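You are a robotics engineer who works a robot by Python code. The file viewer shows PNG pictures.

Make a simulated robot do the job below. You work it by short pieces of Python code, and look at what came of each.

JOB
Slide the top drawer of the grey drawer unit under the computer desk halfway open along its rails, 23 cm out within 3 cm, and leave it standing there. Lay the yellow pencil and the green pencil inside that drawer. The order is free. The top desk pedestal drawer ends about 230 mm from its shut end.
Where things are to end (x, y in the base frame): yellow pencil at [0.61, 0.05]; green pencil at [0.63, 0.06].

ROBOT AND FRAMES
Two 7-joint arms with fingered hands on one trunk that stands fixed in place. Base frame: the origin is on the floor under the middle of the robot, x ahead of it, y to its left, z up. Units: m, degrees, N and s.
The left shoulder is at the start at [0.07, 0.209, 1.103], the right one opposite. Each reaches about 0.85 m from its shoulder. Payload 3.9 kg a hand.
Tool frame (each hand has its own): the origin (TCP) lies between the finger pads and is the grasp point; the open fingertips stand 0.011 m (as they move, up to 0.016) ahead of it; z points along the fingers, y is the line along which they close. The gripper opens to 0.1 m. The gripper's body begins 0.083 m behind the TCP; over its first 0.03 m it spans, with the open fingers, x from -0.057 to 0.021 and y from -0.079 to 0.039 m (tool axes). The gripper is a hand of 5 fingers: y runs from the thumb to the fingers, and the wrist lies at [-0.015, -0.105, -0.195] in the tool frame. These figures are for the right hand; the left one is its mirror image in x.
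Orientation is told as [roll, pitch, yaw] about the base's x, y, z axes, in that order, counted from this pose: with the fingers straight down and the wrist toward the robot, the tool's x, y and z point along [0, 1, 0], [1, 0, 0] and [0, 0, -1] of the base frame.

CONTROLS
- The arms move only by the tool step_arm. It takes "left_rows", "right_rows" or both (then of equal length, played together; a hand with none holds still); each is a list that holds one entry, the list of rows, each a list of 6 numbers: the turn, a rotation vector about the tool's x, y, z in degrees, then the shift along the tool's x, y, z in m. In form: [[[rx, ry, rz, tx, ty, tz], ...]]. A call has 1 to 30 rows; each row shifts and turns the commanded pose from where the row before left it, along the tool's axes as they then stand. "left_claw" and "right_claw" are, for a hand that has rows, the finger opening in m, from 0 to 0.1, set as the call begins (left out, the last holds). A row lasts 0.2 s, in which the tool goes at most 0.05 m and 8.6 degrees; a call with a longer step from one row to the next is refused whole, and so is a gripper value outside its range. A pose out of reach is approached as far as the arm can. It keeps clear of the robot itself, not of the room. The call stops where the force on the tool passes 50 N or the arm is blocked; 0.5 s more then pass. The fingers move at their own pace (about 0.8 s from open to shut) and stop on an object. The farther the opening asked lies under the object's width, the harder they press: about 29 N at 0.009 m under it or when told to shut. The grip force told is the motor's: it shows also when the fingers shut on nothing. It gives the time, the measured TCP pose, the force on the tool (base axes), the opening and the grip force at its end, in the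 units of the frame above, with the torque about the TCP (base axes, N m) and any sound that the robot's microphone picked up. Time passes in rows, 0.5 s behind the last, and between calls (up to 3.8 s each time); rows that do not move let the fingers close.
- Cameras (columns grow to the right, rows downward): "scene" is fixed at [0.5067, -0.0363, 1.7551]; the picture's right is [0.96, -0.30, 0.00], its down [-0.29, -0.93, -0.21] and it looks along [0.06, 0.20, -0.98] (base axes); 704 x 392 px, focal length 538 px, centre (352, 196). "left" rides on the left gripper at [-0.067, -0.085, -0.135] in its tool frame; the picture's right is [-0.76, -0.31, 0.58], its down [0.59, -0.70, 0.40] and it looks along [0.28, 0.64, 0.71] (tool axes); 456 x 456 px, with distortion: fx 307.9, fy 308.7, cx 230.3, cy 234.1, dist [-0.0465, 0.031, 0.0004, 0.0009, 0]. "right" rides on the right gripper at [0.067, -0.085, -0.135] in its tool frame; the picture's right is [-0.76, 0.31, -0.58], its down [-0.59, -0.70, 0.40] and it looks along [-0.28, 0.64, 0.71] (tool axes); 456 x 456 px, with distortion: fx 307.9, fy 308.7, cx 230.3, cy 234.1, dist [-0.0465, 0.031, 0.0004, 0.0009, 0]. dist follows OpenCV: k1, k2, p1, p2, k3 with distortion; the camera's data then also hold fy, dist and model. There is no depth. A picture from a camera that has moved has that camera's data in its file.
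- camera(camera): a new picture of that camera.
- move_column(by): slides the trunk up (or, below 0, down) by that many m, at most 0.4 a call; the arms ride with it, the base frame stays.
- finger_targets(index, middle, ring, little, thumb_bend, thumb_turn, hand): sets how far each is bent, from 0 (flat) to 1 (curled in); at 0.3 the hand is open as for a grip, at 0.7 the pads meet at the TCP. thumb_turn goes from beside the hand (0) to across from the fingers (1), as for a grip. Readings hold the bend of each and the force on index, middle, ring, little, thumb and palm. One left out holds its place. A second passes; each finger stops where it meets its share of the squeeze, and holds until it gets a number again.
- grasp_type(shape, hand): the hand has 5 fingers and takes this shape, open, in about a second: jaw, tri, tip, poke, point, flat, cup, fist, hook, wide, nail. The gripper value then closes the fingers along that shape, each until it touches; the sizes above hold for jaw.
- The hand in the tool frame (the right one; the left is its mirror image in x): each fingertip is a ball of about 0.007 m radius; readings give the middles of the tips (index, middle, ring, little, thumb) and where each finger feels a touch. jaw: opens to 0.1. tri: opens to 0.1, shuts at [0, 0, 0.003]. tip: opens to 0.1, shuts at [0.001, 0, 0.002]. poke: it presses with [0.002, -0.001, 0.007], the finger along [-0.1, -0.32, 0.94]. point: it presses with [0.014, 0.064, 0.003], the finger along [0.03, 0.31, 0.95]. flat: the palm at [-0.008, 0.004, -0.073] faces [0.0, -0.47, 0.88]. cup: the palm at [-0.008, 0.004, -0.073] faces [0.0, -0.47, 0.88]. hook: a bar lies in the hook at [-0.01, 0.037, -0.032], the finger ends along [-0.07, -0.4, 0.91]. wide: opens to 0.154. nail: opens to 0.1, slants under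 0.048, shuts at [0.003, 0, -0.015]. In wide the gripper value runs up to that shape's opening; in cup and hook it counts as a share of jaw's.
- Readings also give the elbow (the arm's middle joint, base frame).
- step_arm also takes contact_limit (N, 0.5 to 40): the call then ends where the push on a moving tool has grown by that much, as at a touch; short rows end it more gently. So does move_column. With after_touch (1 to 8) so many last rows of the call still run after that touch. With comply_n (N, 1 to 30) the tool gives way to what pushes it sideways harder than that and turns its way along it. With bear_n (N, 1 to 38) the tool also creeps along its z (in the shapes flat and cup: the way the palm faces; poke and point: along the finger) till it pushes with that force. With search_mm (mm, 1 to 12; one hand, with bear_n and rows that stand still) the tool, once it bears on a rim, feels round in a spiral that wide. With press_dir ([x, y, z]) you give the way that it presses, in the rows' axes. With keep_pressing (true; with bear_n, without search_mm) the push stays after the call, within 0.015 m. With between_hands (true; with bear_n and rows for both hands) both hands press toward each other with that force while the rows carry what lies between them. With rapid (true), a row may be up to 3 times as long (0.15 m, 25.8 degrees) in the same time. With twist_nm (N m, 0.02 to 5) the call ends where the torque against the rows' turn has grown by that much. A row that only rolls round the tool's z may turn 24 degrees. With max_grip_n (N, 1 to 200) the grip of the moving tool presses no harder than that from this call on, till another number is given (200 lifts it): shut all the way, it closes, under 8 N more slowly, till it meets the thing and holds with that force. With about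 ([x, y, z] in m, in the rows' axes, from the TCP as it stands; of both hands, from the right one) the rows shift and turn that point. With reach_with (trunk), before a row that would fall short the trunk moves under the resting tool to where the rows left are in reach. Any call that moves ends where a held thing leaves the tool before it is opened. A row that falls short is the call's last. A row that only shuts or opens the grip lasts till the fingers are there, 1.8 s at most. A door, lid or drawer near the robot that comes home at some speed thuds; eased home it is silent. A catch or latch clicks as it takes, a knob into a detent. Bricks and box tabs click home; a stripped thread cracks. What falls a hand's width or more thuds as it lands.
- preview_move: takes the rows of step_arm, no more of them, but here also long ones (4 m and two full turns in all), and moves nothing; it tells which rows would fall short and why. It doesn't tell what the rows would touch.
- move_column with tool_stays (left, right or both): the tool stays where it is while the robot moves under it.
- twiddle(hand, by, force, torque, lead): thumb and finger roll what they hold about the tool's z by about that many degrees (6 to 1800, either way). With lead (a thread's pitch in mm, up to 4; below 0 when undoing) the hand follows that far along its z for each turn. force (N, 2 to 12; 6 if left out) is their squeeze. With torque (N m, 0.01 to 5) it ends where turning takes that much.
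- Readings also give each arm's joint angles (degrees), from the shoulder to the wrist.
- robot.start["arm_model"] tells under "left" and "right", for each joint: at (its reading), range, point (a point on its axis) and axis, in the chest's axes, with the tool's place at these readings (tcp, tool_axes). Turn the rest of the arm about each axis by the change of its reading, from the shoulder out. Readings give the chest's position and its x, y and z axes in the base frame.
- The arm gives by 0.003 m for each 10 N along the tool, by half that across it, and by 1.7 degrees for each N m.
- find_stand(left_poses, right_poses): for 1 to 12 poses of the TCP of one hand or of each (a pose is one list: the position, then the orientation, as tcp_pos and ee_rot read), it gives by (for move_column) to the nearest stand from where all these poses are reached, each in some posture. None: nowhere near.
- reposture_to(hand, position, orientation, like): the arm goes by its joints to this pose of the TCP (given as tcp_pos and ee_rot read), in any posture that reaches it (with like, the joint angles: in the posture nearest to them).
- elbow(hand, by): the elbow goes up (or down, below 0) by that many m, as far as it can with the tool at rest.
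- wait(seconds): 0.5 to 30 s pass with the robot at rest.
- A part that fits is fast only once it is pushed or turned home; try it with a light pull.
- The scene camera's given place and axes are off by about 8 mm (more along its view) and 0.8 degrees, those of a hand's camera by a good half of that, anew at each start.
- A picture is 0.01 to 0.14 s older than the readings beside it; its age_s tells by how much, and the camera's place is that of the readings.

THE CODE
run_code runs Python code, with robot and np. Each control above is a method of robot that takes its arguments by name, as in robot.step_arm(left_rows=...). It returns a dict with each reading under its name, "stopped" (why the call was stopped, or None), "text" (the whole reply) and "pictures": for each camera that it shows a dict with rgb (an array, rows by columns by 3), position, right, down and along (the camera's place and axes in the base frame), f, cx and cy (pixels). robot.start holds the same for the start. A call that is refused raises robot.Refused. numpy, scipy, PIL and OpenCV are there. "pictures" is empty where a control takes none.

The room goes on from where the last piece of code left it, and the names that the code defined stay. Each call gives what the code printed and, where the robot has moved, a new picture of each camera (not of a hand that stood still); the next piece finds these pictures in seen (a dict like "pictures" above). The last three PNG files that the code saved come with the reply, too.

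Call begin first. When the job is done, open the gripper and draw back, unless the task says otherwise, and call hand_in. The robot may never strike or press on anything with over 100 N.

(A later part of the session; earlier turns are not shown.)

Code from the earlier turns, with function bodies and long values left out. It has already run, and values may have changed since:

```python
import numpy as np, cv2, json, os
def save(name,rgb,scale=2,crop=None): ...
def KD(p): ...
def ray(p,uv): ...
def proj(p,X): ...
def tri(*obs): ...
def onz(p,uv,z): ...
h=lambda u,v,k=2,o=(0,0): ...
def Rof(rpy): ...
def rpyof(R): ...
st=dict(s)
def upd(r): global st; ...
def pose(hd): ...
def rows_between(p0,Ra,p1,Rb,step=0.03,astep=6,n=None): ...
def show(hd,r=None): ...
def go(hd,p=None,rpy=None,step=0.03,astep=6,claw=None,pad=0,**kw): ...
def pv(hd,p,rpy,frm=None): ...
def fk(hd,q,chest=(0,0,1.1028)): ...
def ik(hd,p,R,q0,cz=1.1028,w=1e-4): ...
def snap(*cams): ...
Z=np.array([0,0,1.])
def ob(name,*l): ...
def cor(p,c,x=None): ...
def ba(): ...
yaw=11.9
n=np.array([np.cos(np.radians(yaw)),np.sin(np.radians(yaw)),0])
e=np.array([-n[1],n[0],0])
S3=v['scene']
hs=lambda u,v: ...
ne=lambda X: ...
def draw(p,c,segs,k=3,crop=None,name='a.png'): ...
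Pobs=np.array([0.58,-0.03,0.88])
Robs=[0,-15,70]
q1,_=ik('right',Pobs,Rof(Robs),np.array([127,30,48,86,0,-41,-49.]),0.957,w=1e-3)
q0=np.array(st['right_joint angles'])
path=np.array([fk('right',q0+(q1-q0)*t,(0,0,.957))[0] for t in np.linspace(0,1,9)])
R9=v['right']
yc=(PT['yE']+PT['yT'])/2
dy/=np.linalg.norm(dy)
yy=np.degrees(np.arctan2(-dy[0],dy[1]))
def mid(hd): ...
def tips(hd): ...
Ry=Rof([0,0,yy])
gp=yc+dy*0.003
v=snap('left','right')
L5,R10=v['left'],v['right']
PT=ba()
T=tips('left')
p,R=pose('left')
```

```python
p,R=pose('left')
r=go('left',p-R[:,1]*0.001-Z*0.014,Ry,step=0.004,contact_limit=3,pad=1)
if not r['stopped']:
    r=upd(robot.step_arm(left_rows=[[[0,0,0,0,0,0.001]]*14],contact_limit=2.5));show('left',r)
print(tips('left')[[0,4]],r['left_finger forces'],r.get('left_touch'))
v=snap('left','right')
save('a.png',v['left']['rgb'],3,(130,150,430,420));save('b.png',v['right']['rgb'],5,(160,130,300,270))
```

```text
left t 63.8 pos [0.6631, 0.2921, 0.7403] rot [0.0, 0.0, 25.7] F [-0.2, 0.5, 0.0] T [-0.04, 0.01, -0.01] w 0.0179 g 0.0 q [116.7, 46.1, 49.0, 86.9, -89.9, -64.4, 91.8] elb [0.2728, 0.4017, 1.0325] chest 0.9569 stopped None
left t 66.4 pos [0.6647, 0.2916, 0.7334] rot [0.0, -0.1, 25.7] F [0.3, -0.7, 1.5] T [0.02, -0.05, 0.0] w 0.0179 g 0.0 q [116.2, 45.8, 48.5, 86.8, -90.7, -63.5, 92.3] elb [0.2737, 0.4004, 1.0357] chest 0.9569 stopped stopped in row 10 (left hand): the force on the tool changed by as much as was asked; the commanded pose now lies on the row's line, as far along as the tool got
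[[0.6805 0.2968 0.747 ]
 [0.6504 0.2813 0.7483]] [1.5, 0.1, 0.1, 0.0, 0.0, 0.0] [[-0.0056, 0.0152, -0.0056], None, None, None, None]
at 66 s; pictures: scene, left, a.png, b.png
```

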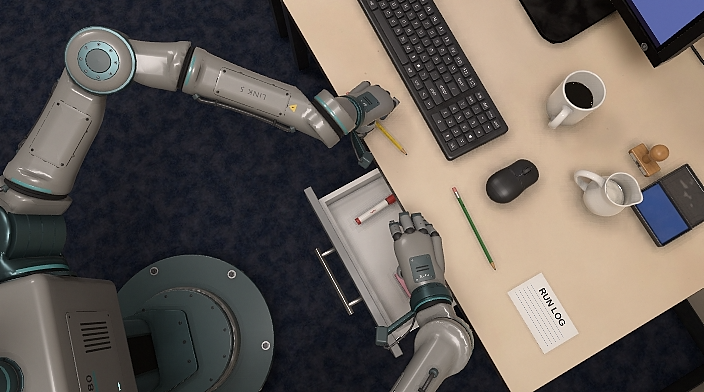

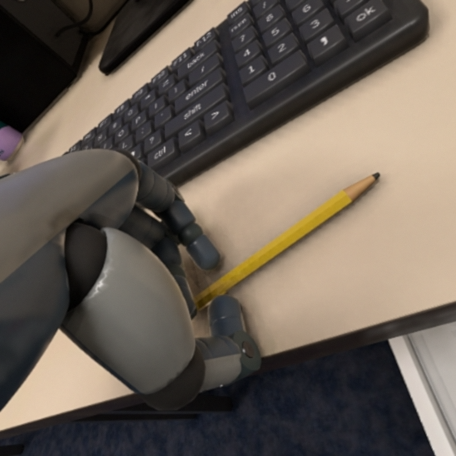

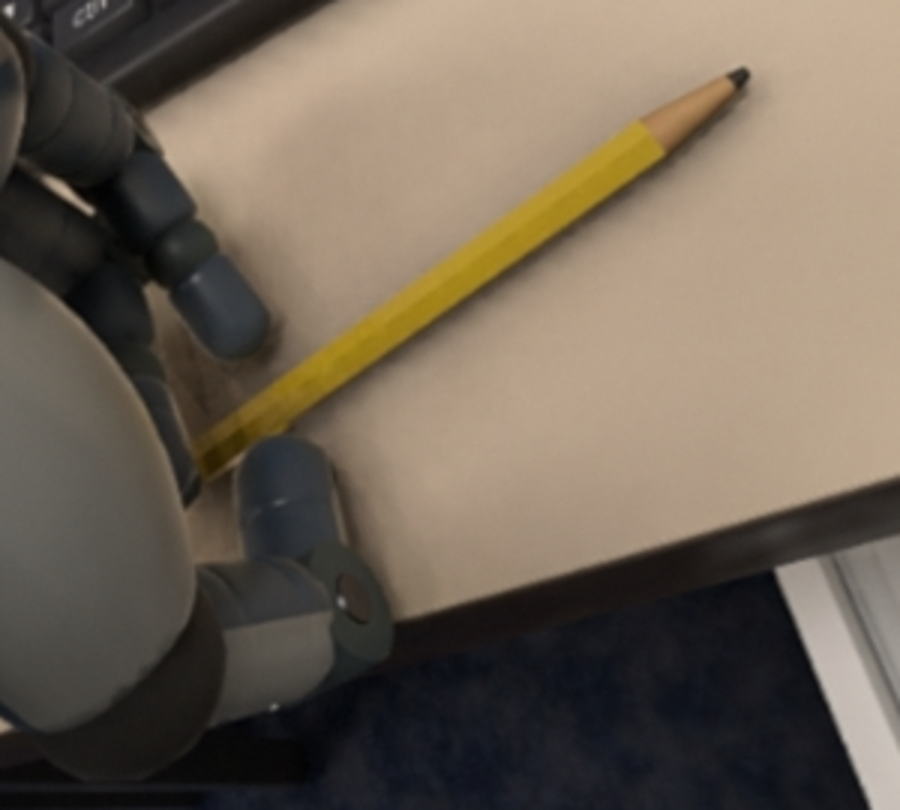

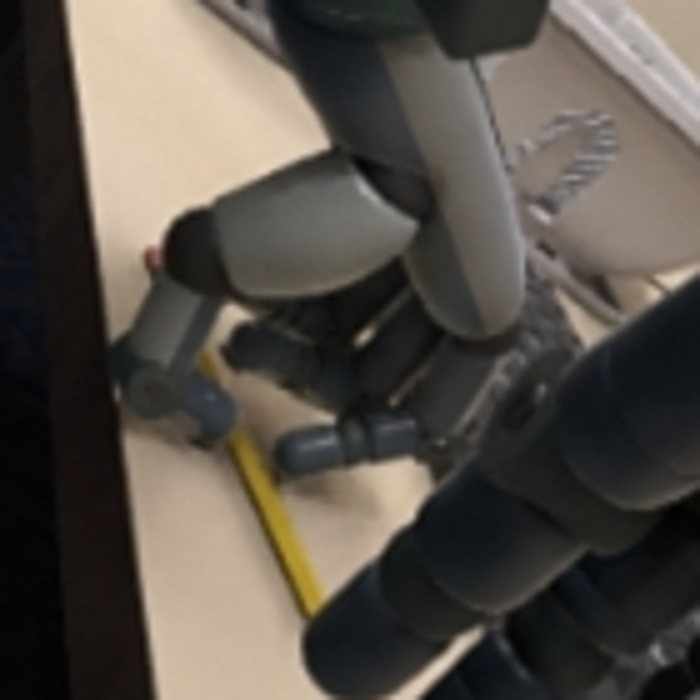

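```python
def fing(hd,r=None):
    r=r or st
    print('  ff',r[hd+'_finger forces'],'touch',r.get(hd+'_touch'),'tips',np.array(r[hd+'_fingertips'])[[0,4]].tolist(),'mean',r.get(hd+'_mean force'),[l for l in r['text'].split('\n') if 'sound' in l or 'heard' in l])
r=upd(robot.step_arm(left_rows=[[[0]*6]*4],bear_n=3));show('left',r);fing('left',r)
r=upd(robot.step_arm(left_rows=[[[0]*6]*6],left_claw=0.0,max_grip_n=5,bear_n=3));show('left',r);fing('left',r)
r=upd(robot.step_arm(left_rows=[[[0,0,0,0,0,-0.008]]*4+[[0]*6]*2]));show('left',r);fing('left',r)
v=snap('left','right')
save('a.png',v['left']['rgb'],3,(130,150,430,420));save('b.png',v['right']['rgb'],5,(160,130,300,270))
```

```text
left t 67.3 pos [0.6646, 0.2916, 0.7333] rot [0.1, -0.3, 25.7] F [0.8, -1.1, 3.0] T [-0.01, -0.07, 0.02] w 0.0179 g 0.0 q [116.1, 45.8, 48.4, 86.8, -90.9, -63.4, 92.4] elb [0.2737, 0.4004, 1.0357] chest 0.9566 stopped None
  ff [3.2, 0.0, 0.0, 0.0, 0.0, 0.1] touch [[-0.0051, 0.015, -0.0054], None, None, None, None] tips [[-0.0022, 0.0165, -0.0136], [-0.0031, -0.0173, -0.0149]] mean [-0.39, -0.31, 2.88] []
left t 70.3 pos [0.664, 0.2923, 0.7321] rot [0.0, -0.1, 25.8] F [0.7, -0.1, 2.1] T [0.02, 0.01, 0.04] w 0.0007 g 5.1 q [116.1, 45.7, 48.3, 86.8, -90.8, -63.3, 92.4] elb [0.2748, 0.3982, 1.0318] chest 0.9565 stopped None
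  ff [4.9, 0.1, 0.0, 0.0, 4.6, 0.0] touch [[-0.0048, 0.0032, -0.0139], None, None, None, [-0.0034, -0.004, -0.0136]] tips [[-0.0052, 0.0067, -0.0167], [-0.0031, -0.0086, -0.016]] mean [0.07, 0.35, 3.26] []
left t 71.6 pos [0.6636, 0.2929, 0.7622] rot [0.0, -0.1, 25.7] F [-0.9, 0.5, 0.8] T [0.02, 0.0, -0.01] w 0.0003 g 5.4 q [119.6, 46.1, 48.5, 87.2, -86.9, -66.1, 90.5] elb [0.269, 0.402, 1.0451] chest 0.9552 stopped None
  ff [3.9, 0.0, 0.0, 0.0, 4.0, 0.0] touch [[-0.0021, 0.0031, -0.0118], None, None, None, [-0.0017, -0.0039, -0.0111]] tips [[-0.0046, 0.0061, -0.017], [-0.0016, -0.0097, -0.0155]] mean [-0.1, 0.16, 0.43] []
at 72 s; pictures: scene, left, a.png, b.png
```

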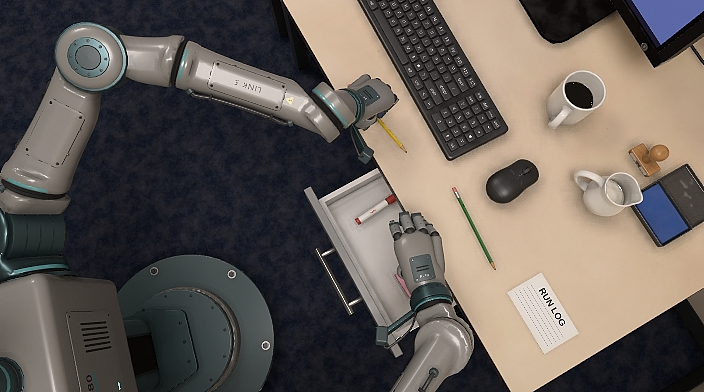

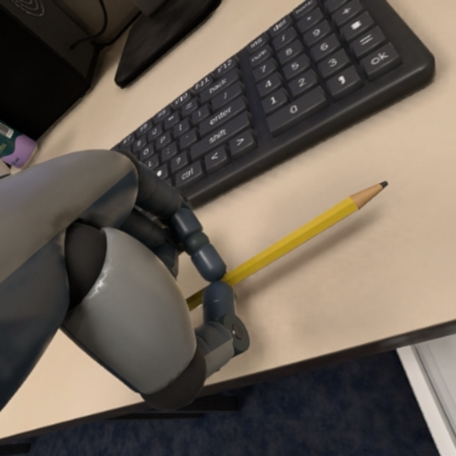

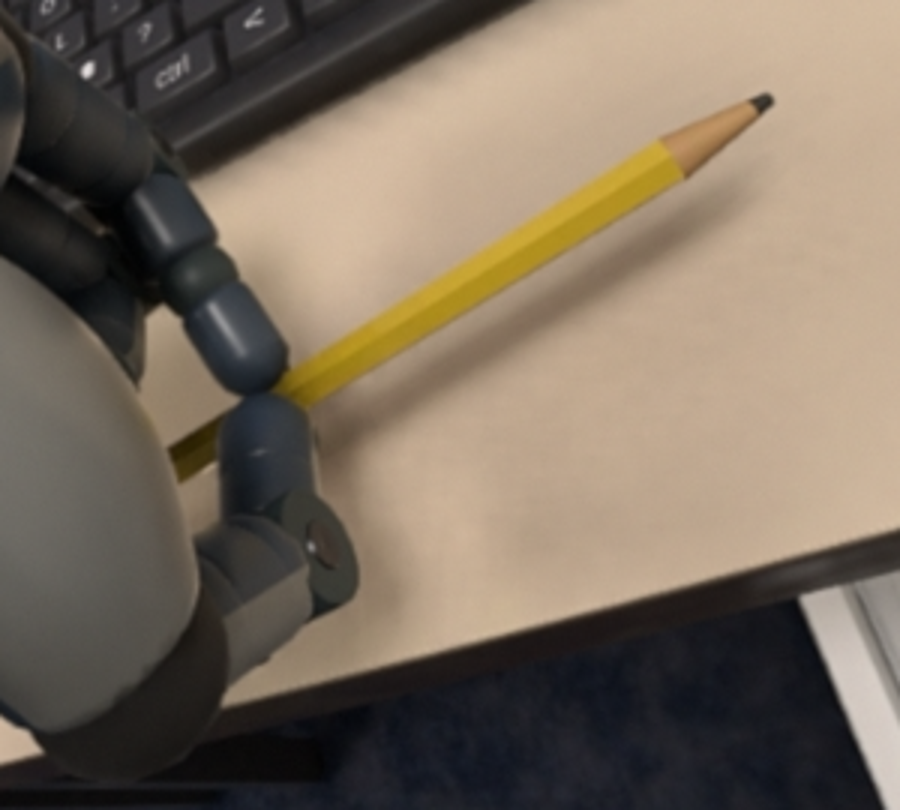

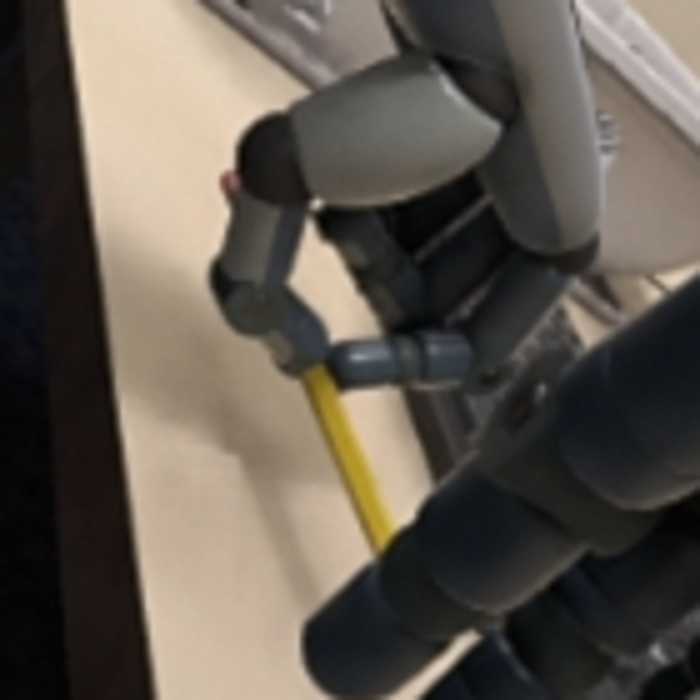

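```python
L6,R11=v['left'],v['right']
p,R=pose('left')
def onplane(pic,uv,P,N):
    o,d=ray(pic,uv);return o+d*((P-o)@N)/(d@N)
hb=lambda u,v:h(u,v,5,(160,130))
Rc=cor(R11,'r')
for nm,uv,x in [('thumb IP',(212,280),-0.003),('thumb prox',(238,160),-0.005),('thumb MCP',(280,112),-0.005),('thumb meta',(420,55),-0.005),('idx PIP',(490,385),-0.005),('idx MCP',(598,250),-0.005)]:
    print(nm,R.T@(onplane(Rc,hb(*uv),p+R[:,0]*x,R[:,0])-p))
# whole-hand outline from the earlier side picture
pE=np.array([0.6649,0.2927,0.7551]);RE=Rof([0,0,26.2]);Rc=cor(R10,'r')
for nm,uv in [('wrist ring L',(441,190)),('wrist ring R',(540,235)),('heel',(452,250)),('back',(538,260)),('wrist L',(428,55)),('wrist R',(632,40)),('thumb',(386,378)),('thumbMCP',(410,330))]:
    print(nm,RE.T@(onplane(Rc,h(*uv),pE+RE[:,0]*0.012,RE[:,0])-pE))
ha=lambda u,v:h(u,v,3,(130,150))
Er=R.T@(onplane(cor(R11,'r'),hb(229,180),p+R[:,0]*0.081,R[:,0])-p);print('eraser',Er)
for z in [-0.016,-0.012,-0.008]: print('tip',R.T@(onplane(cor(L6,'l'),ha(772,98),p+R[:,2]*z,R[:,2])-p))
Sp=seen['scene'];save('a.png',Sp['rgb'],6,(330,70,430,170))
Rc=cor(R9,'r')
print('front top',[ne(onz(Rc,h(*uv),0.576)) for uv in [(60,433),(85,436),(33,850),(66,850)]])
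for z in [0.54,0.55,0.56]: print('box rim',z,[ne(onz(Rc,h(*uv),z)) for uv in [(92,506),(78,850),(330,538)]])
for z in [0.48,0.49]: print('floor',z,[ne(onz(Rc,h(*uv),z)) for uv in [(92,544),(345,568)]])
```

```text
thumb IP [-0.003  -0.0428 -0.0212]
thumb prox [-0.005  -0.0605 -0.0506]
thumb MCP [-0.005  -0.0601 -0.0648]
thumb meta [-0.005  -0.0414 -0.0925]
idx PIP [-0.005   0.0515 -0.0318]
idx MCP [-0.005   0.0444 -0.0794]
wrist ring L [ 0.012  -0.0906 -0.1193]
wrist ring R [ 0.012  -0.0239 -0.1348]
heel [ 0.012  -0.063  -0.0989]
back [ 0.012  -0.0127 -0.1238]
wrist L [ 0.012  -0.1352 -0.1587]
wrist R [ 0.012  -0.0601 -0.227 ]
thumb [ 0.012  -0.0409 -0.0126]
thumbMCP [ 0.012  -0.0502 -0.0474]
eraser [ 0.081   0.0031 -0.0146]
tip [-0.0938 -0.0103 -0.016 ]
tip [-0.0947 -0.0078 -0.012 ]
tip [-0.0956 -0.0052 -0.008 ]
front top [array([0.5258, 0.1288, 0.576 ]), array([0.5423, 0.1308, 0.576 ]), array([ 0.5315, -0.1425,  0.576 ]), array([ 0.5462, -0.1455,  0.576 ])]
box rim 0.54 [array([0.5588, 0.0935, 0.54  ]), array([ 0.5609, -0.1412,  0.54  ]), array([0.7734, 0.0947, 0.54  ])]
box rim 0.55 [array([0.5563, 0.0867, 0.55  ]), array([ 0.5584, -0.1427,  0.55  ]), array([0.7661, 0.0879, 0.55  ])]
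box rim 0.56 [array([0.5538, 0.0799, 0.56  ]), array([ 0.5558, -0.1442,  0.56  ]), array([0.7588, 0.0811, 0.56  ])]
floor 0.48 [array([0.5754, 0.0961, 0.48  ]), array([0.8299, 0.0986, 0.48  ])]
floor 0.49 [array([0.5729, 0.0901, 0.49  ]), array([0.8224, 0.0925, 0.49  ])]
at 72 s; pictures: a.png
```

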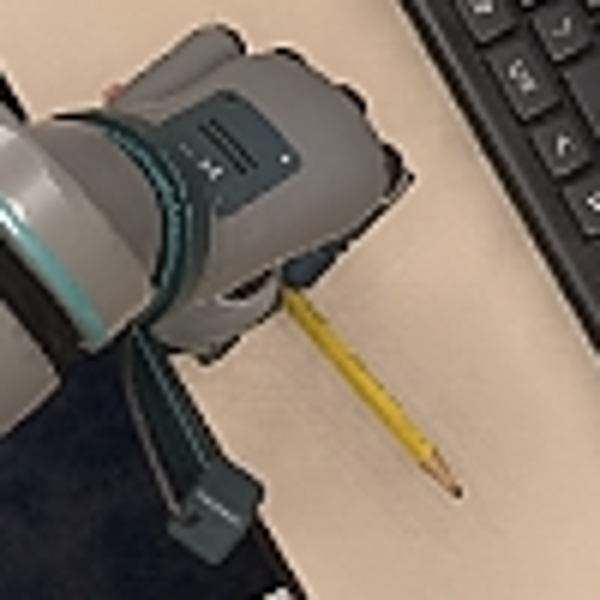

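```python
def W(nn,ee,z): return n*nn+e*ee+Z*z
go('right',[0.60,-0.22,0.82],[0,-10,80],step=0.025)
go('right',[0.60,-0.22,0.74],[0,-5,80],step=0.025)
cY=np.array([-0.0065,-0.001,-0.012])   # pencil middle in the tool frame
def gopen(c,P,rpy,**kw):
    R=Rof(rpy);return go('left',P-R@c,R,**kw)
p,R=pose('left')
go('left',p+Z*0.03,None,step=0.008)
rp=[0,12,yaw-23]
pv('left',W(0.66,-0.077,0.80),[0,5,yaw-15])
r=gopen(cY,W(0.66,-0.077,0.81),[0,5,yaw-15],step=0.014,astep=3);fing('left',r)
r=gopen(cY,W(0.575,-0.077,0.80),rp,step=0.012,astep=3,pad=1);fing('left',r)
p,R=pose('left')
pv('left',W(0.612,-0.077,0.495)-R@cY,R)
v=snap('left','right','scene')
```

```text
right t 74.3 pos [0.5999, -0.2203, 0.8189] rot [0.2, -10.1, 79.9] F [-0.9, 0.4, -0.1] T [0.03, -0.02, -0.01] w 0.0357 g 0.0 q [119.7, 48.3, 48.1, 70.9, 4.3, -78.1, -59.4] elb [0.26, -0.4084, 1.0429] chest 0.9552 stopped None
right t 75.4 pos [0.6009, -0.2205, 0.7402] rot [-0.3, -4.8, 80.1] F [0.1, 0.0, -0.3] T [0.03, -0.02, -0.04] w 0.0357 g 0.1 q [113.9, 45.9, 45.2, 71.8, -0.9, -69.4, -65.8] elb [0.2771, -0.402, 1.0239] chest 0.9552 stopped None
left t 76.7 pos [0.663, 0.2934, 0.7926] rot [0.0, -0.1, 25.7] F [0.4, -0.8, -0.1] T [-0.01, 0.01, -0.01] w 0.0 g 4.9 q [122.0, 46.5, 50.1, 86.9, -83.4, -69.6, 88.8] elb [0.2635, 0.4029, 1.0536] chest 0.9553 stopped None
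every row is in reach
left fingertips at the last pose, as now bent (base frame): [[0.67, 0.055, 0.816], [0.651, 0.068, 0.847], [0.65, 0.083, 0.855], [0.653, 0.092, 0.863], [0.655, 0.057, 0.816]]
left t 80.5 pos [0.6644, 0.0665, 0.799] rot [0.1, 4.6, -2.9] F [1.3, 0.7, -0.1] T [-0.02, 0.03, -0.05] w 0.0 g 4.8 q [114.3, 24.6, 61.9, 78.4, -72.3, -66.4, 71.2] elb [0.3258, 0.3047, 1.0569] chest 0.9556 stopped None
  ff [4.1, 0.1, 0.1, 0.0, 4.0, 0.0] touch [[-0.0022, 0.0027, -0.0116], None, None, None, [-0.0008, -0.0034, -0.0089]] tips [[-0.0041, 0.0064, -0.0163], [-0.0028, -0.0087, -0.015]] mean None []
left t 82.5 pos [0.577, 0.0491, 0.7857] rot [0.2, 12.2, -11.1] F [1.1, -0.2, -0.1] T [0.02, -0.01, -0.01] w 0.0 g 5.2 q [118.6, 29.9, 61.5, 93.9, -66.2, -69.9, 70.6] elb [0.3083, 0.3289, 1.0653] chest 0.9548 stopped None
  ff [4.1, 0.0, 0.0, 0.0, 4.0, 0.0] touch [[-0.0023, 0.0027, -0.0097], None, None, None, [-0.0029, -0.0038, -0.0099]] tips [[-0.0055, 0.0072, -0.0162], [-0.0028, -0.0087, -0.015]] mean None []
every row is in reach
left fingertips at the last pose, as now bent (base frame): [[0.623, 0.05, 0.499], [0.61, 0.065, 0.533], [0.612, 0.08, 0.54], [0.617, 0.088, 0.548], [0.608, 0.054, 0.501]]
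at 83 s; pictures: scene, right, left
```

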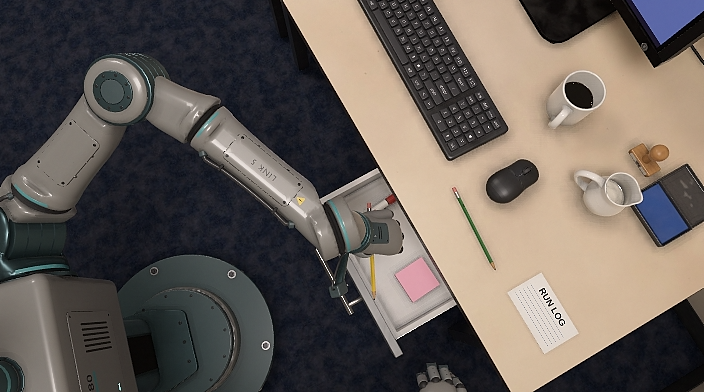

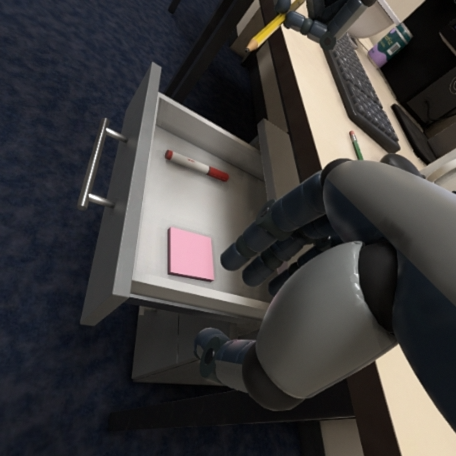

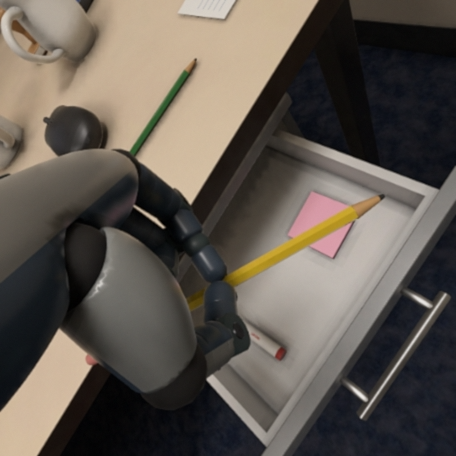

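```python
L7,R12,S4=v['left'],v['right'],v['scene']
p,R=pose('left')
Tt=tri((cor(L7,'l'),(383.5,196.5)),(cor(R12,'r'),(247,48.5)),(cor(S4,'s'),(374.5,299.5)))
Te=tri((cor(L7,'l'),(87,361)),(cor(S4,'s'),(370,202.5)))
print(Tt,R.T@(Tt[0]-p),Te,R.T@(Te[0]-p),np.linalg.norm(Tt[0]-Te[0]))
print(ne(Tt[0]),ne(Te[0]))
save('a.png',R12['rgb'],4,(60,0,380,340));save('b.png',L7['rgb'],3,(150,100,456,456))
```

```text
(array([ 0.5583, -0.0406,  0.7816]), array([0.0013, 0.0009, 0.002 ])) [-0.0916 -0.0002  0.004 ] (array([0.5978, 0.1247, 0.8176]), array([0.0022, 0.0022])) [ 0.0783 -0.001  -0.0321] 0.1736818757331051
[ 0.5379 -0.1548  0.7816] [ 0.6106 -0.0013  0.8176]
at 83 s; pictures: a.png, b.png
```

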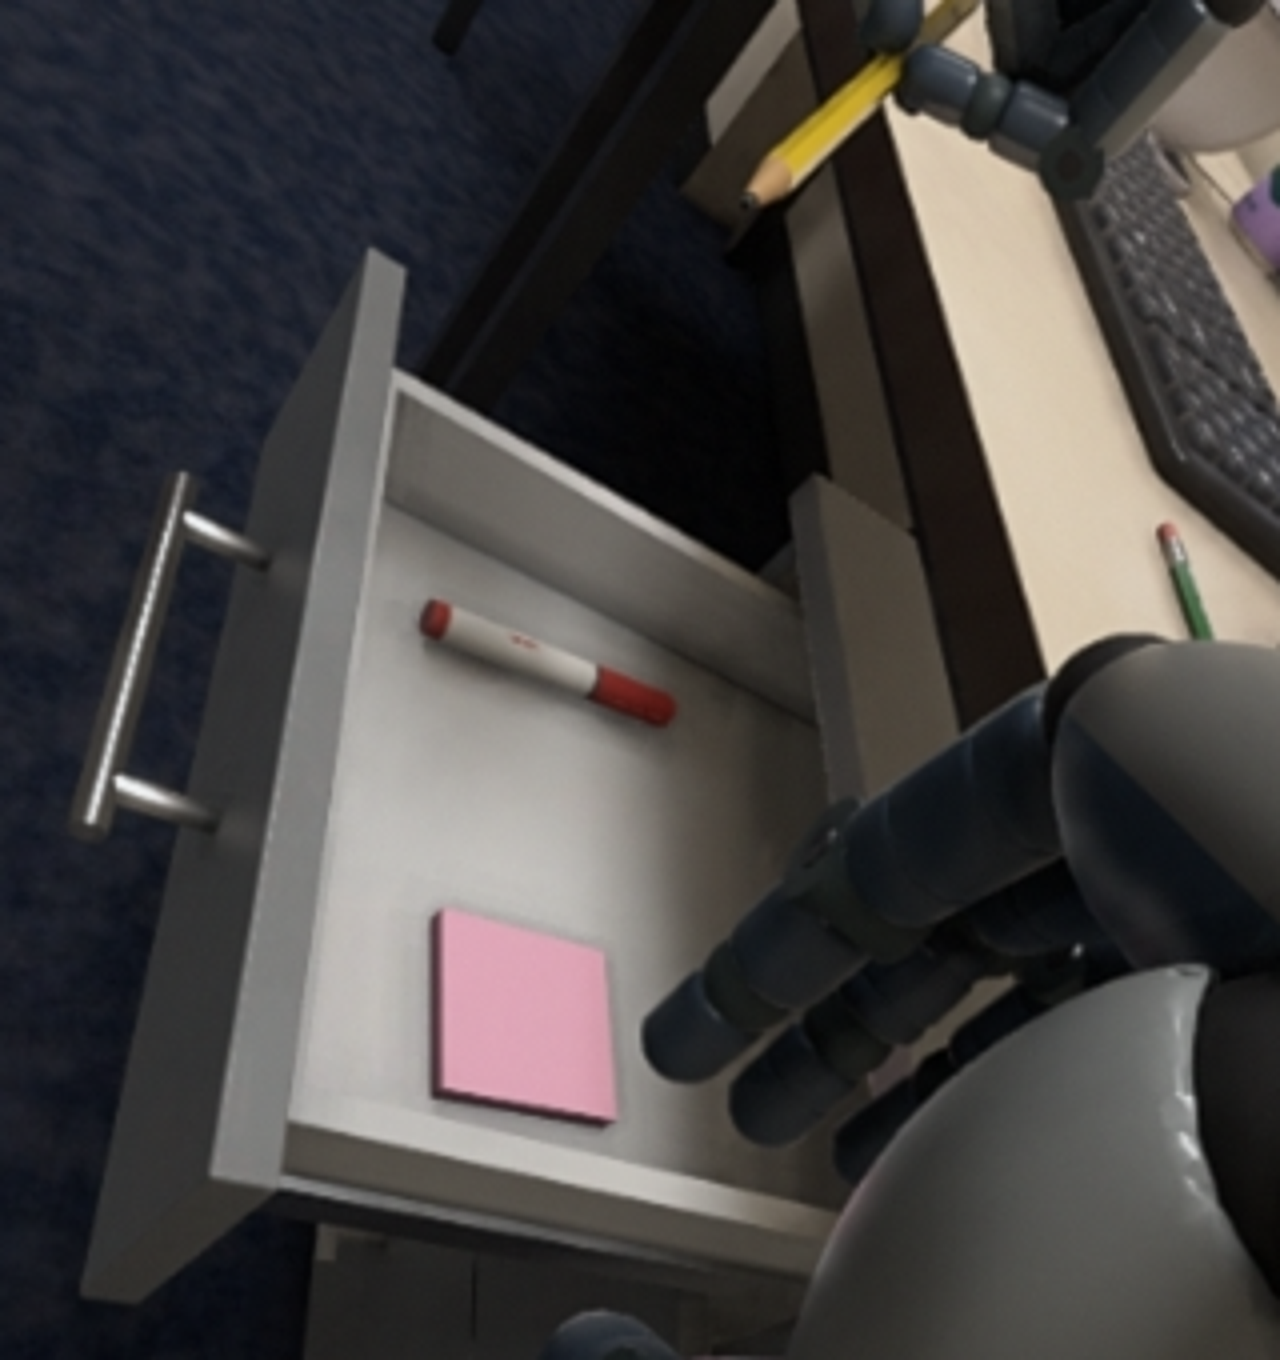

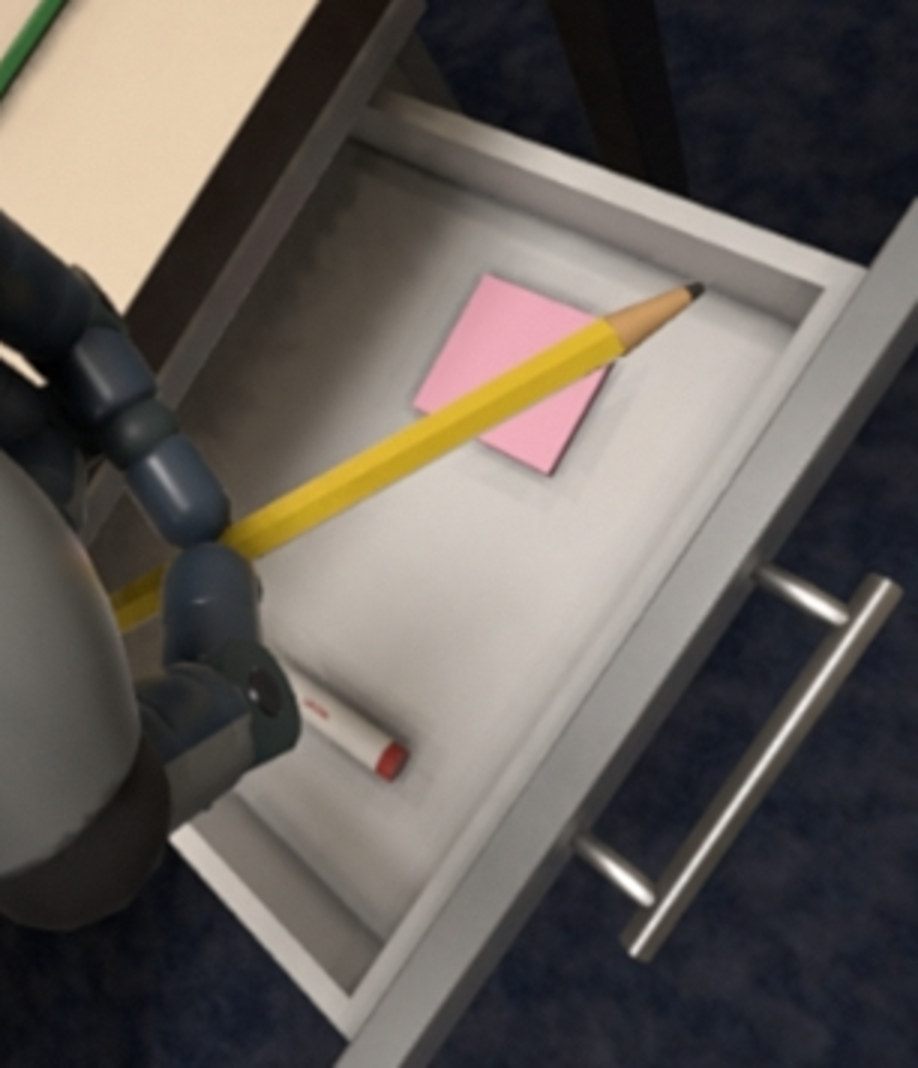

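```python
hr=lambda u,v:h(u,v,4,(60,0));hl=lambda u,v:h(u,v,3,(150,100))
ob('rimL',('r',R12,hr(399,391)),('l',L7,hl(350,997)),('s',S3,hs(226,218)))
ob('rimR',('r',R12,hr(289,1120)),('l',L7,hl(825,285)),('s',S3,hs(441,602)))
ob('p1',('r',R12,hr(441,908)),('l',L7,hl(549,473)));ob('p2',('r',R12,hr(603,950)),('l',L7,hl(414,402)));ob('p3',('r',R12,hr(617,1117)),('l',L7,hl(484,273)));ob('p4',('r',R12,hr(440,1088)))
ob('mk0',('r',R12,hr(425,617)),('l',L7,hl(399,764)));ob('mk1',('r',R12,hr(675,712)))
ob('oL',('r',R12,hr(183,476)),('l',L7,hl(634,952)));ob('oR',('r',R12,hr(88,830)),('l',L7,hl(886,584)))
ob('gT',('l',L7,(196,59)));ob('gE',('r',R12,hr(1166,523)))
PT=ba()
for k in ['rimL','rimR','p1','p2','p3','p4','mk0','mk1','oL','oR','h1L','h1R','gE','gT']: print(k,PT[k],ne(PT[k]))
r=gopen(cY,W(0.575,-0.077,0.655),rp,step=0.014);fing('left',r)
if not r['stopped']:
    r=gopen(cY,W(0.615,-0.077,0.617),rp,step=0.008,contact_limit=4);fing('left',r)
if not r['stopped']:
    r=gopen(cY,W(0.615,-0.077,0.545),rp,step=0.005,contact_limit=3);fing('left',r)
v=snap('left','right','scene')
save('a.png',v['right']['rgb'],4,(60,0,380,340));save('b.png',v['left']['rgb'],2)
```

```text
s [-0.9041  0.2297 -0.7   ] [ 0.0053 -0.0036 -0.0038]
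r [-0.5842 -0.1466 -0.1129] [ 0.     -0.0038  0.0068]
l [ 0.4701  0.2978 -0.3821] [ 0.0026 -0.0001  0.0036]
rms 0.7213888568146883 [('fTL', 'r', [-4.5, -3.0]), ('gE', 'r', [-1.1, -1.7]), ('p3', 'r', [-0.8, -2.0]), ('rimR', 's', [1.2, 2.6])]
rimL [0.5259 0.2015 0.5465] [0.5562 0.0887 0.5465]
rimR [ 0.5992 -0.1267  0.5343] [ 0.5602 -0.2476  0.5343]
p1 [ 0.634  -0.0018  0.4995] [ 0.62   -0.1325  0.4995]
p2 [0.7052 0.0186 0.5016] [ 0.6939 -0.1272  0.5016]
p3 [ 0.7265 -0.0525  0.502 ] [ 0.7001 -0.2012  0.502 ]
p4 [ 0.6556 -0.073   0.4987] [ 0.6264 -0.2066  0.4987]
mk0 [0.5857 0.1431 0.4979] [0.6026 0.0192 0.4979]
mk1 [0.7178 0.1826 0.4984] [0.74   0.0306 0.4984]
oL [0.4759 0.1056 0.5187] [0.4875 0.0052 0.5187]
oR [ 0.5118 -0.0568  0.5175] [ 0.489  -0.1612  0.5175]
h1L [0.7035 0.1562 0.5171] [0.7206 0.0078 0.5171]
h1R [ 0.738  -0.008   0.5183] [ 0.7205 -0.16    0.5183]
gE [0.7692 0.1181 0.7446] [ 0.777  -0.043   0.7446]
gT [ 0.7941 -0.0537  0.7439] [ 0.766  -0.2163  0.7439]
left t 85.2 pos [0.5791, 0.05, 0.6452] rot [-0.4, 12.0, -11.1] F [0.0, -0.8, 0.7] T [-0.04, 0.02, 0.0] w 0.0 g 5.1 q [104.0, 27.2, 56.3, 91.7, -86.4, -55.5, 75.4] elb [0.3335, 0.3195, 1.0047] chest 0.9558 stopped None
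  ff [4.1, 0.0, 0.1, 0.0, 4.1, 0.0] touch [[-0.0019, 0.0032, -0.0103], None, None, None, [-0.0029, -0.004, -0.0104]] tips [[-0.0055, 0.0072, -0.0162], [-0.0028, -0.0087, -0.015]] mean None []
left t 87.7 pos [0.6162, 0.0581, 0.6042] rot [0.0, 12.1, -11.0] F [0.0, 0.1, 0.6] T [-0.04, 0.03, -0.03] w 0.0 g 4.9 q [97.3, 22.4, 55.8, 78.7, -85.3, -50.7, 67.1] elb [0.3453, 0.2967, 0.9743] chest 0.9558 stopped None
  ff [4.1, 0.1, 0.0, 0.0, 4.2, 0.0] touch [[-0.0021, 0.0034, -0.0102], None, None, None, [-0.0035, -0.004, -0.0096]] tips [[-0.0055, 0.0072, -0.0162], [-0.0028, -0.0087, -0.015]] mean None []
left t 91.1 pos [0.6171, 0.0568, 0.5335] rot [0.0, 12.0, -11.0] F [0.6, 0.8, -0.1] T [0.01, 0.02, 0.01] w 0.0 g 4.6 q [88.2, 18.4, 54.7, 70.0, -91.1, -44.4, 66.1] elb [0.3508, 0.2774, 0.9303] chest 0.9547 stopped None
  ff [3.9, 0.0, 0.0, 0.1, 4.0, 0.1] touch [[-0.0023, 0.0032, -0.0098], None, None, None, [-0.0018, -0.0042, -0.01]] tips [[-0.0055, 0.0072, -0.0162], [-0.0028, -0.0087, -0.015]] mean None []
at 91 s; pictures: scene, left, a.png, b.png
```

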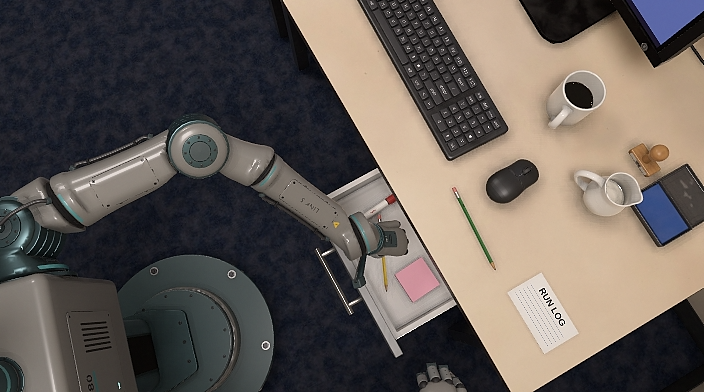

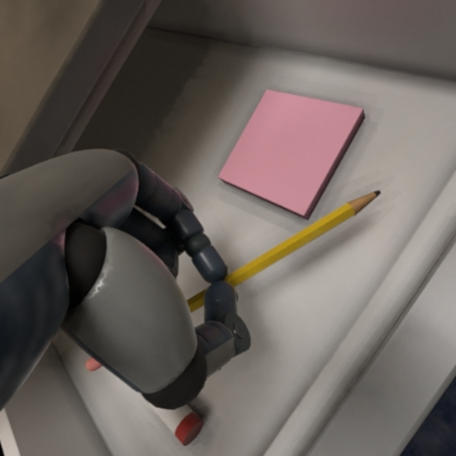

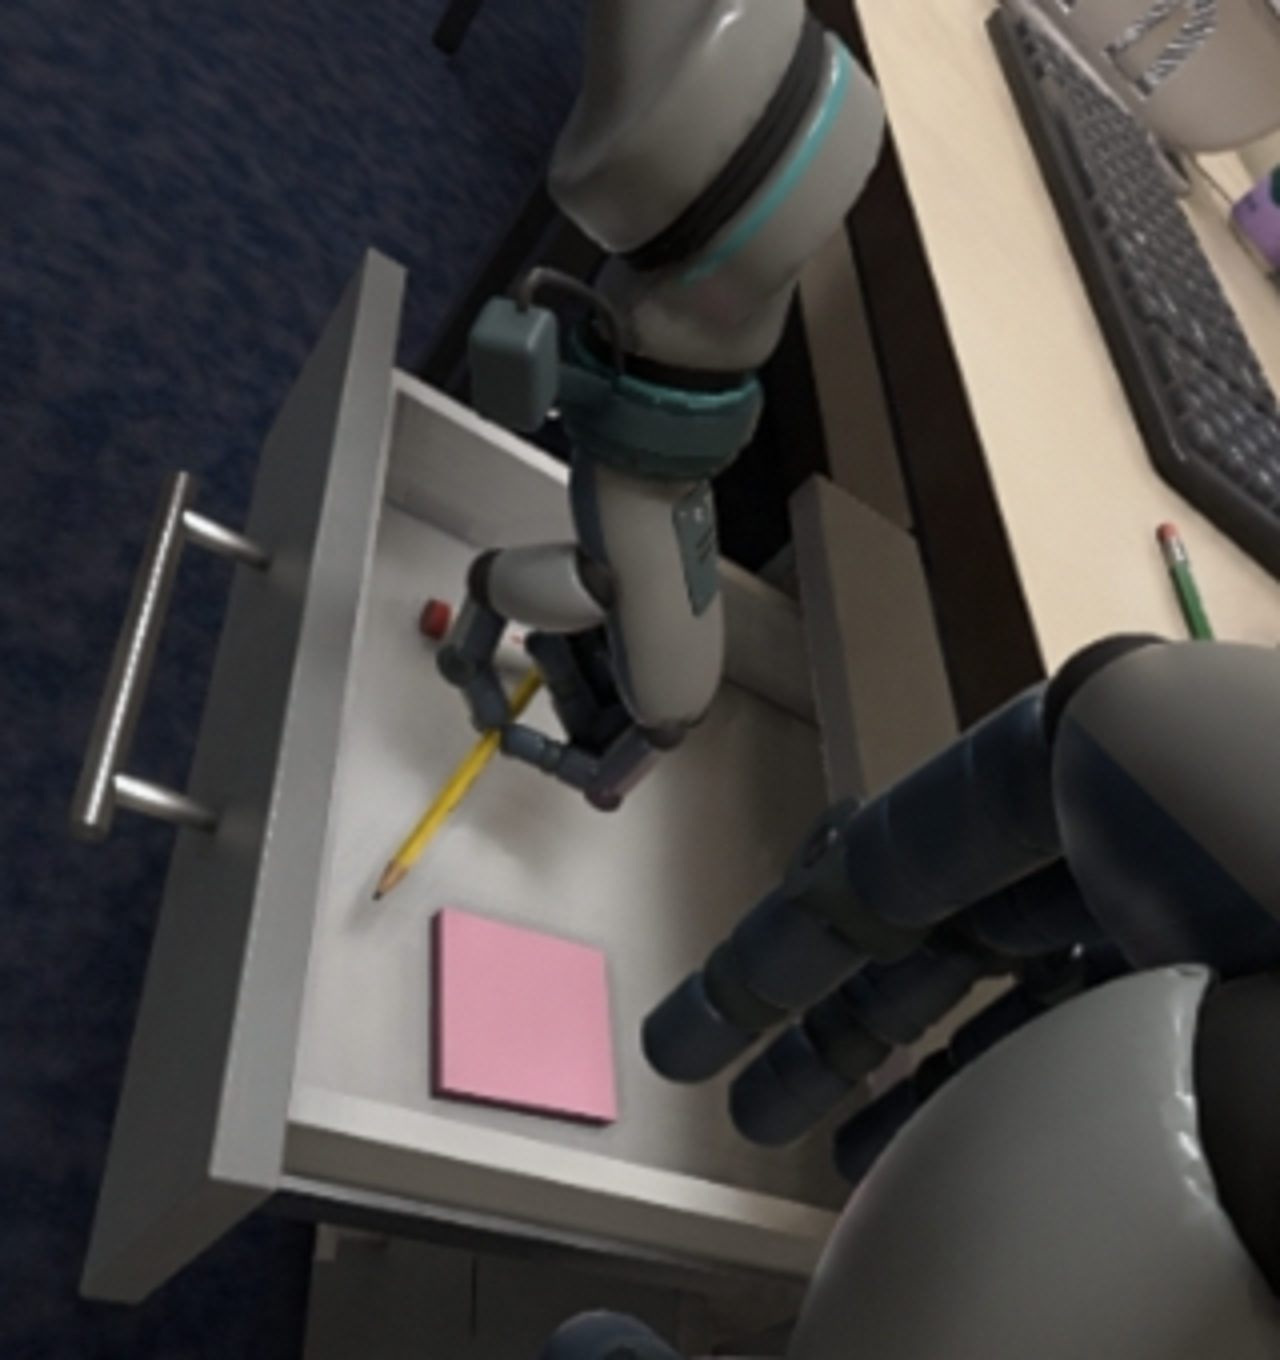

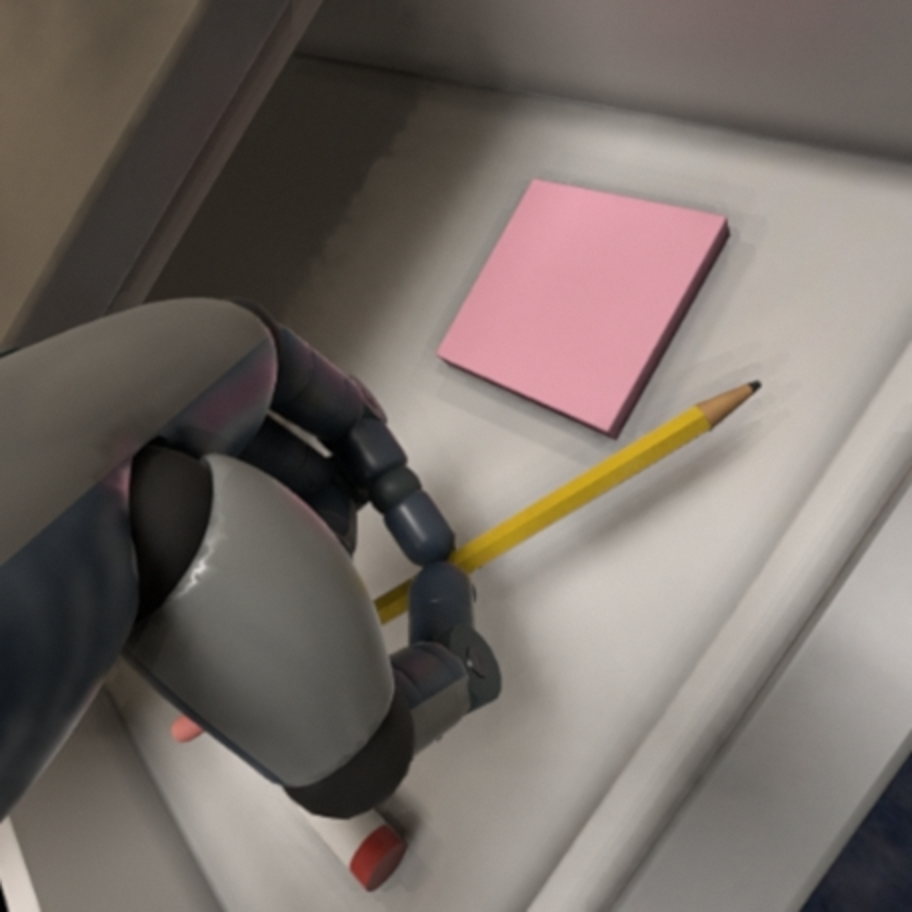

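```python
L8,R13,S5=v['left'],v['right'],v['scene']
ob('p1',('l',L8,h(613,430)));ob('p2',('l',L8,h(439,354)));ob('p3',('l',L8,h(534,180)));ob('p4',('l',L8,h(726,218)));ob('mk0',('l',L8,h(386,860)))
PT=ba()
for k in ['rimL','rimR','p1','p2','p3','p4','mk0','mk1']: print(k,ne(PT[k]))
p,R=pose('left')
Tt=tri((cor(L8,'l'),h(759,384)),(cor(R13,'r'),hr(376,897)));print(Tt,ne(Tt[0]),R.T@(Tt[0]-p))
r=gopen(cY,W(0.614,-0.077,0.515),rp,step=0.003,contact_limit=2.5);fing('left',r)
v=snap('left','right')
save('a.png',v['right']['rgb'],5,(100,80,300,300));save('b.png',v['left']['rgb'],2)
```

```text
s [-1.0048  0.2087 -0.6859] [ 0.0052 -0.0059 -0.0052]
r [-0.625  -0.1497 -0.141 ] [-0.0003 -0.004   0.0065]
l [ 0.5165  0.5086 -0.4323] [0.0008 0.001  0.0042]
rms 0.749536960693111 [('fTL', 'r', [-4.5, -3.0]), ('gE', 'r', [-1.2, -1.8]), ('rimR', 's', [1.3, 2.3]), ('p1', 'l', [-2.1, 0.3])]
rimL [0.5562 0.0899 0.5453]
rimR [ 0.5603 -0.2473  0.533 ]
p1 [ 0.6192 -0.1331  0.4996]
p2 [ 0.6938 -0.1273  0.5003]
p3 [ 0.6997 -0.2014  0.5012]
p4 [ 0.6248 -0.2074  0.5005]
mk0 [0.6033 0.0199 0.4955]
mk1 [0.7398 0.0307 0.4979]
(array([ 0.6014, -0.0333,  0.5264]), array([0.0002, 0.0002])) [ 0.5816 -0.1566  0.5264] [-0.0915  0.0032  0.0066]
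left t 93.8 pos [0.6169, 0.0586, 0.5049] rot [0.0, 11.9, -11.5] F [0.4, -0.3, -0.3] T [-0.03, -0.01, 0.0] w 0.0 g 5.1 q [84.7, 16.3, 53.5, 65.5, -92.1, -40.9, 64.2] elb [0.351, 0.2676, 0.9133] chest 0.9547 stopped None
  ff [3.9, 0.0, 0.0, 0.0, 4.1, 0.0] touch [[-0.0023, 0.0031, -0.0101], None, None, None, [-0.0023, -0.0041, -0.0105]] tips [[-0.0055, 0.0072, -0.0162], [-0.0028, -0.0087, -0.015]] mean None []
at 94 s; pictures: scene, left, a.png, b.png
```

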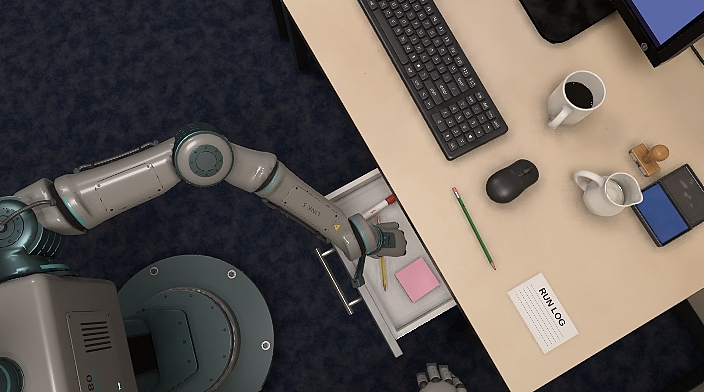

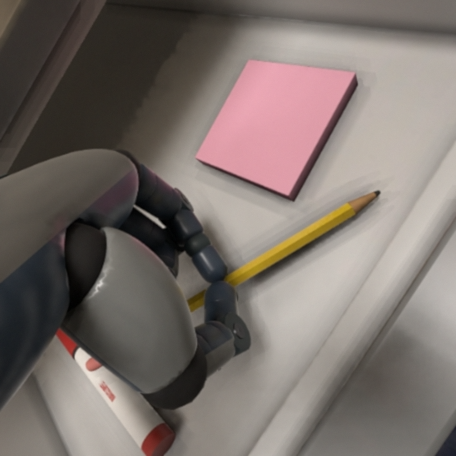

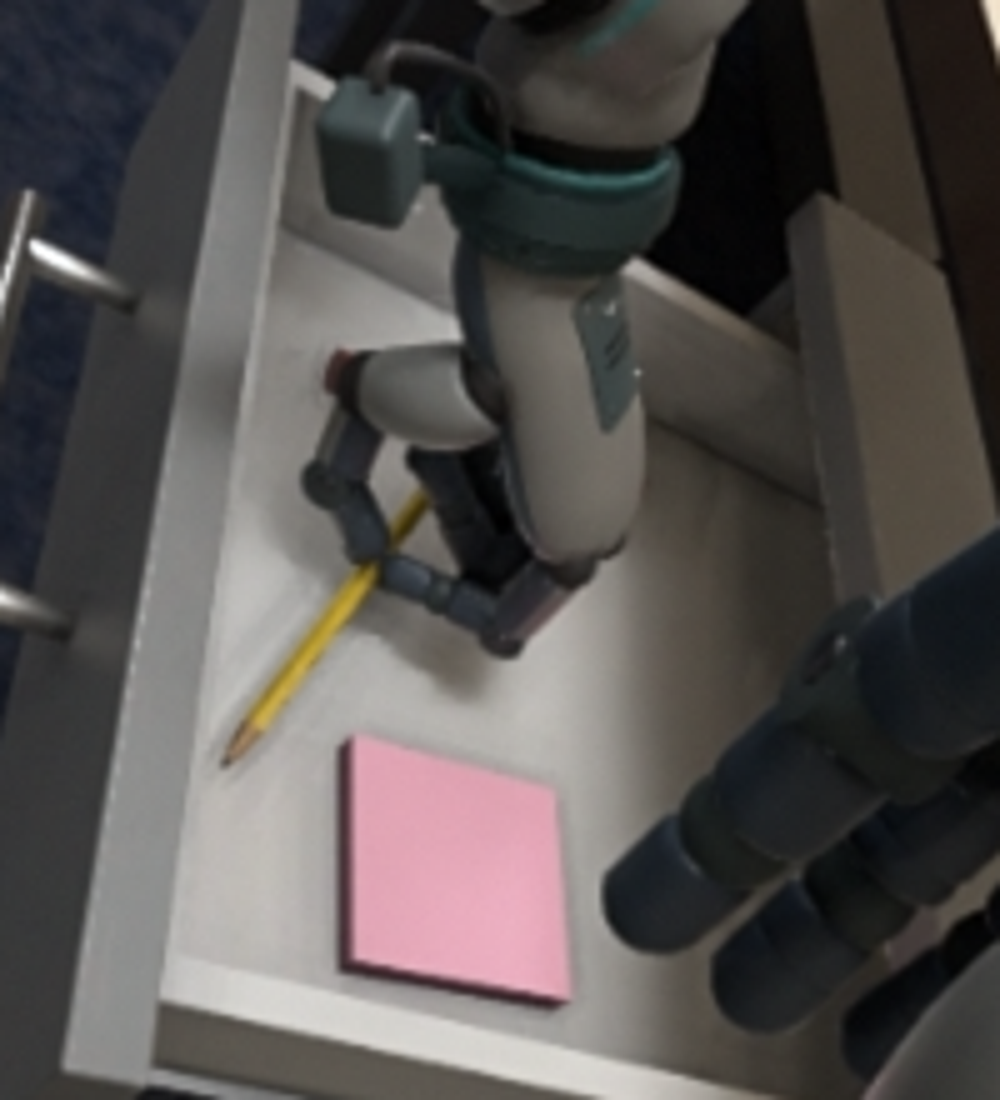

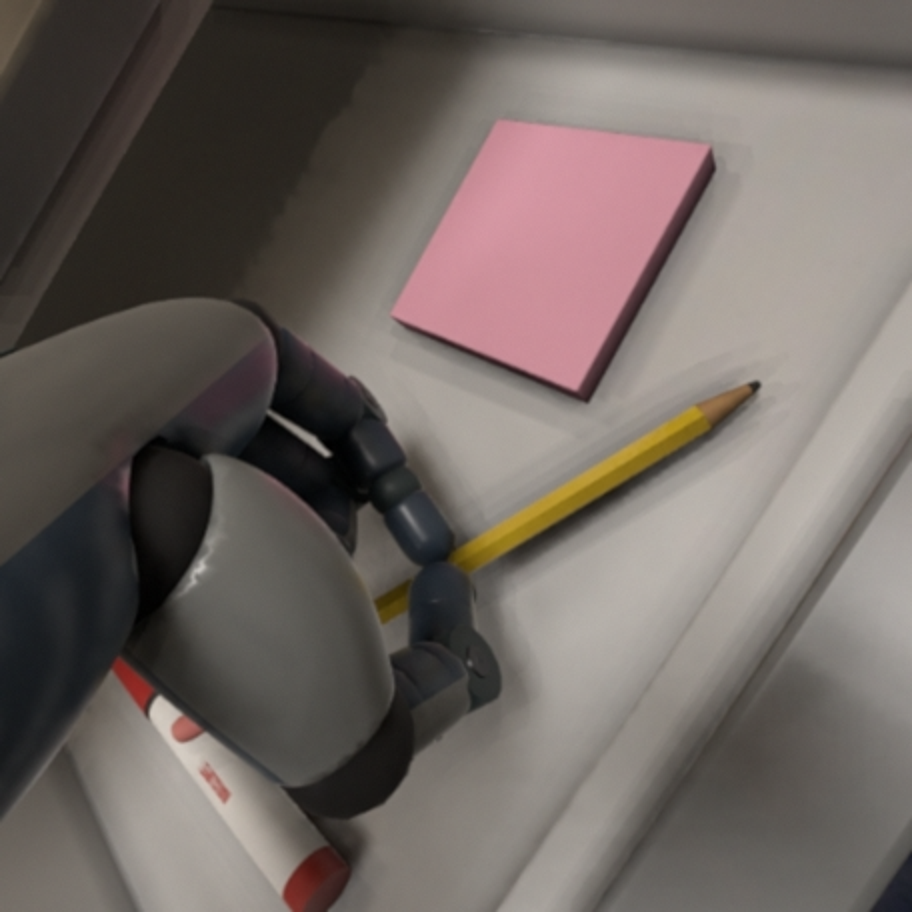

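```python
r=gopen(cY,W(0.612,-0.077,0.492),rp,step=0.0015,contact_limit=1.8);fing('left',r)
print(tips('left')[[0,4]])
v=snap('left','right')
save('a.png',v['right']['rgb'],5,(100,80,300,300));save('b.png',v['left']['rgb'],2)
```

```text
left t 96.9 pos [0.616, 0.0568, 0.4857] rot [-0.1, 11.9, -11.1] F [-0.2, -0.4, -0.7] T [0.01, -0.01, -0.03] w 0.0 g 5.1 q [82.2, 15.2, 53.9, 63.2, -93.7, -40.2, 64.8] elb [0.3483, 0.2608, 0.8968] chest 0.9536 stopped stopped in row 13 (left hand): the force on the tool changed by as much as was asked; the commanded pose now lies on the row's line, as far along as the tool got
  ff [4.0, 0.0, 0.1, 0.0, 4.4, 0.0] touch [[-0.0014, 0.003, -0.01], None, None, None, [-0.0011, -0.0041, -0.0084]] tips [[-0.0055, 0.0072, -0.0162], [-0.0034, -0.0095, -0.0154]] mean None []
[[0.6251 0.0494 0.5001]
 [0.6093 0.0547 0.5027]]
at 97 s; pictures: scene, left, a.png, b.png
```

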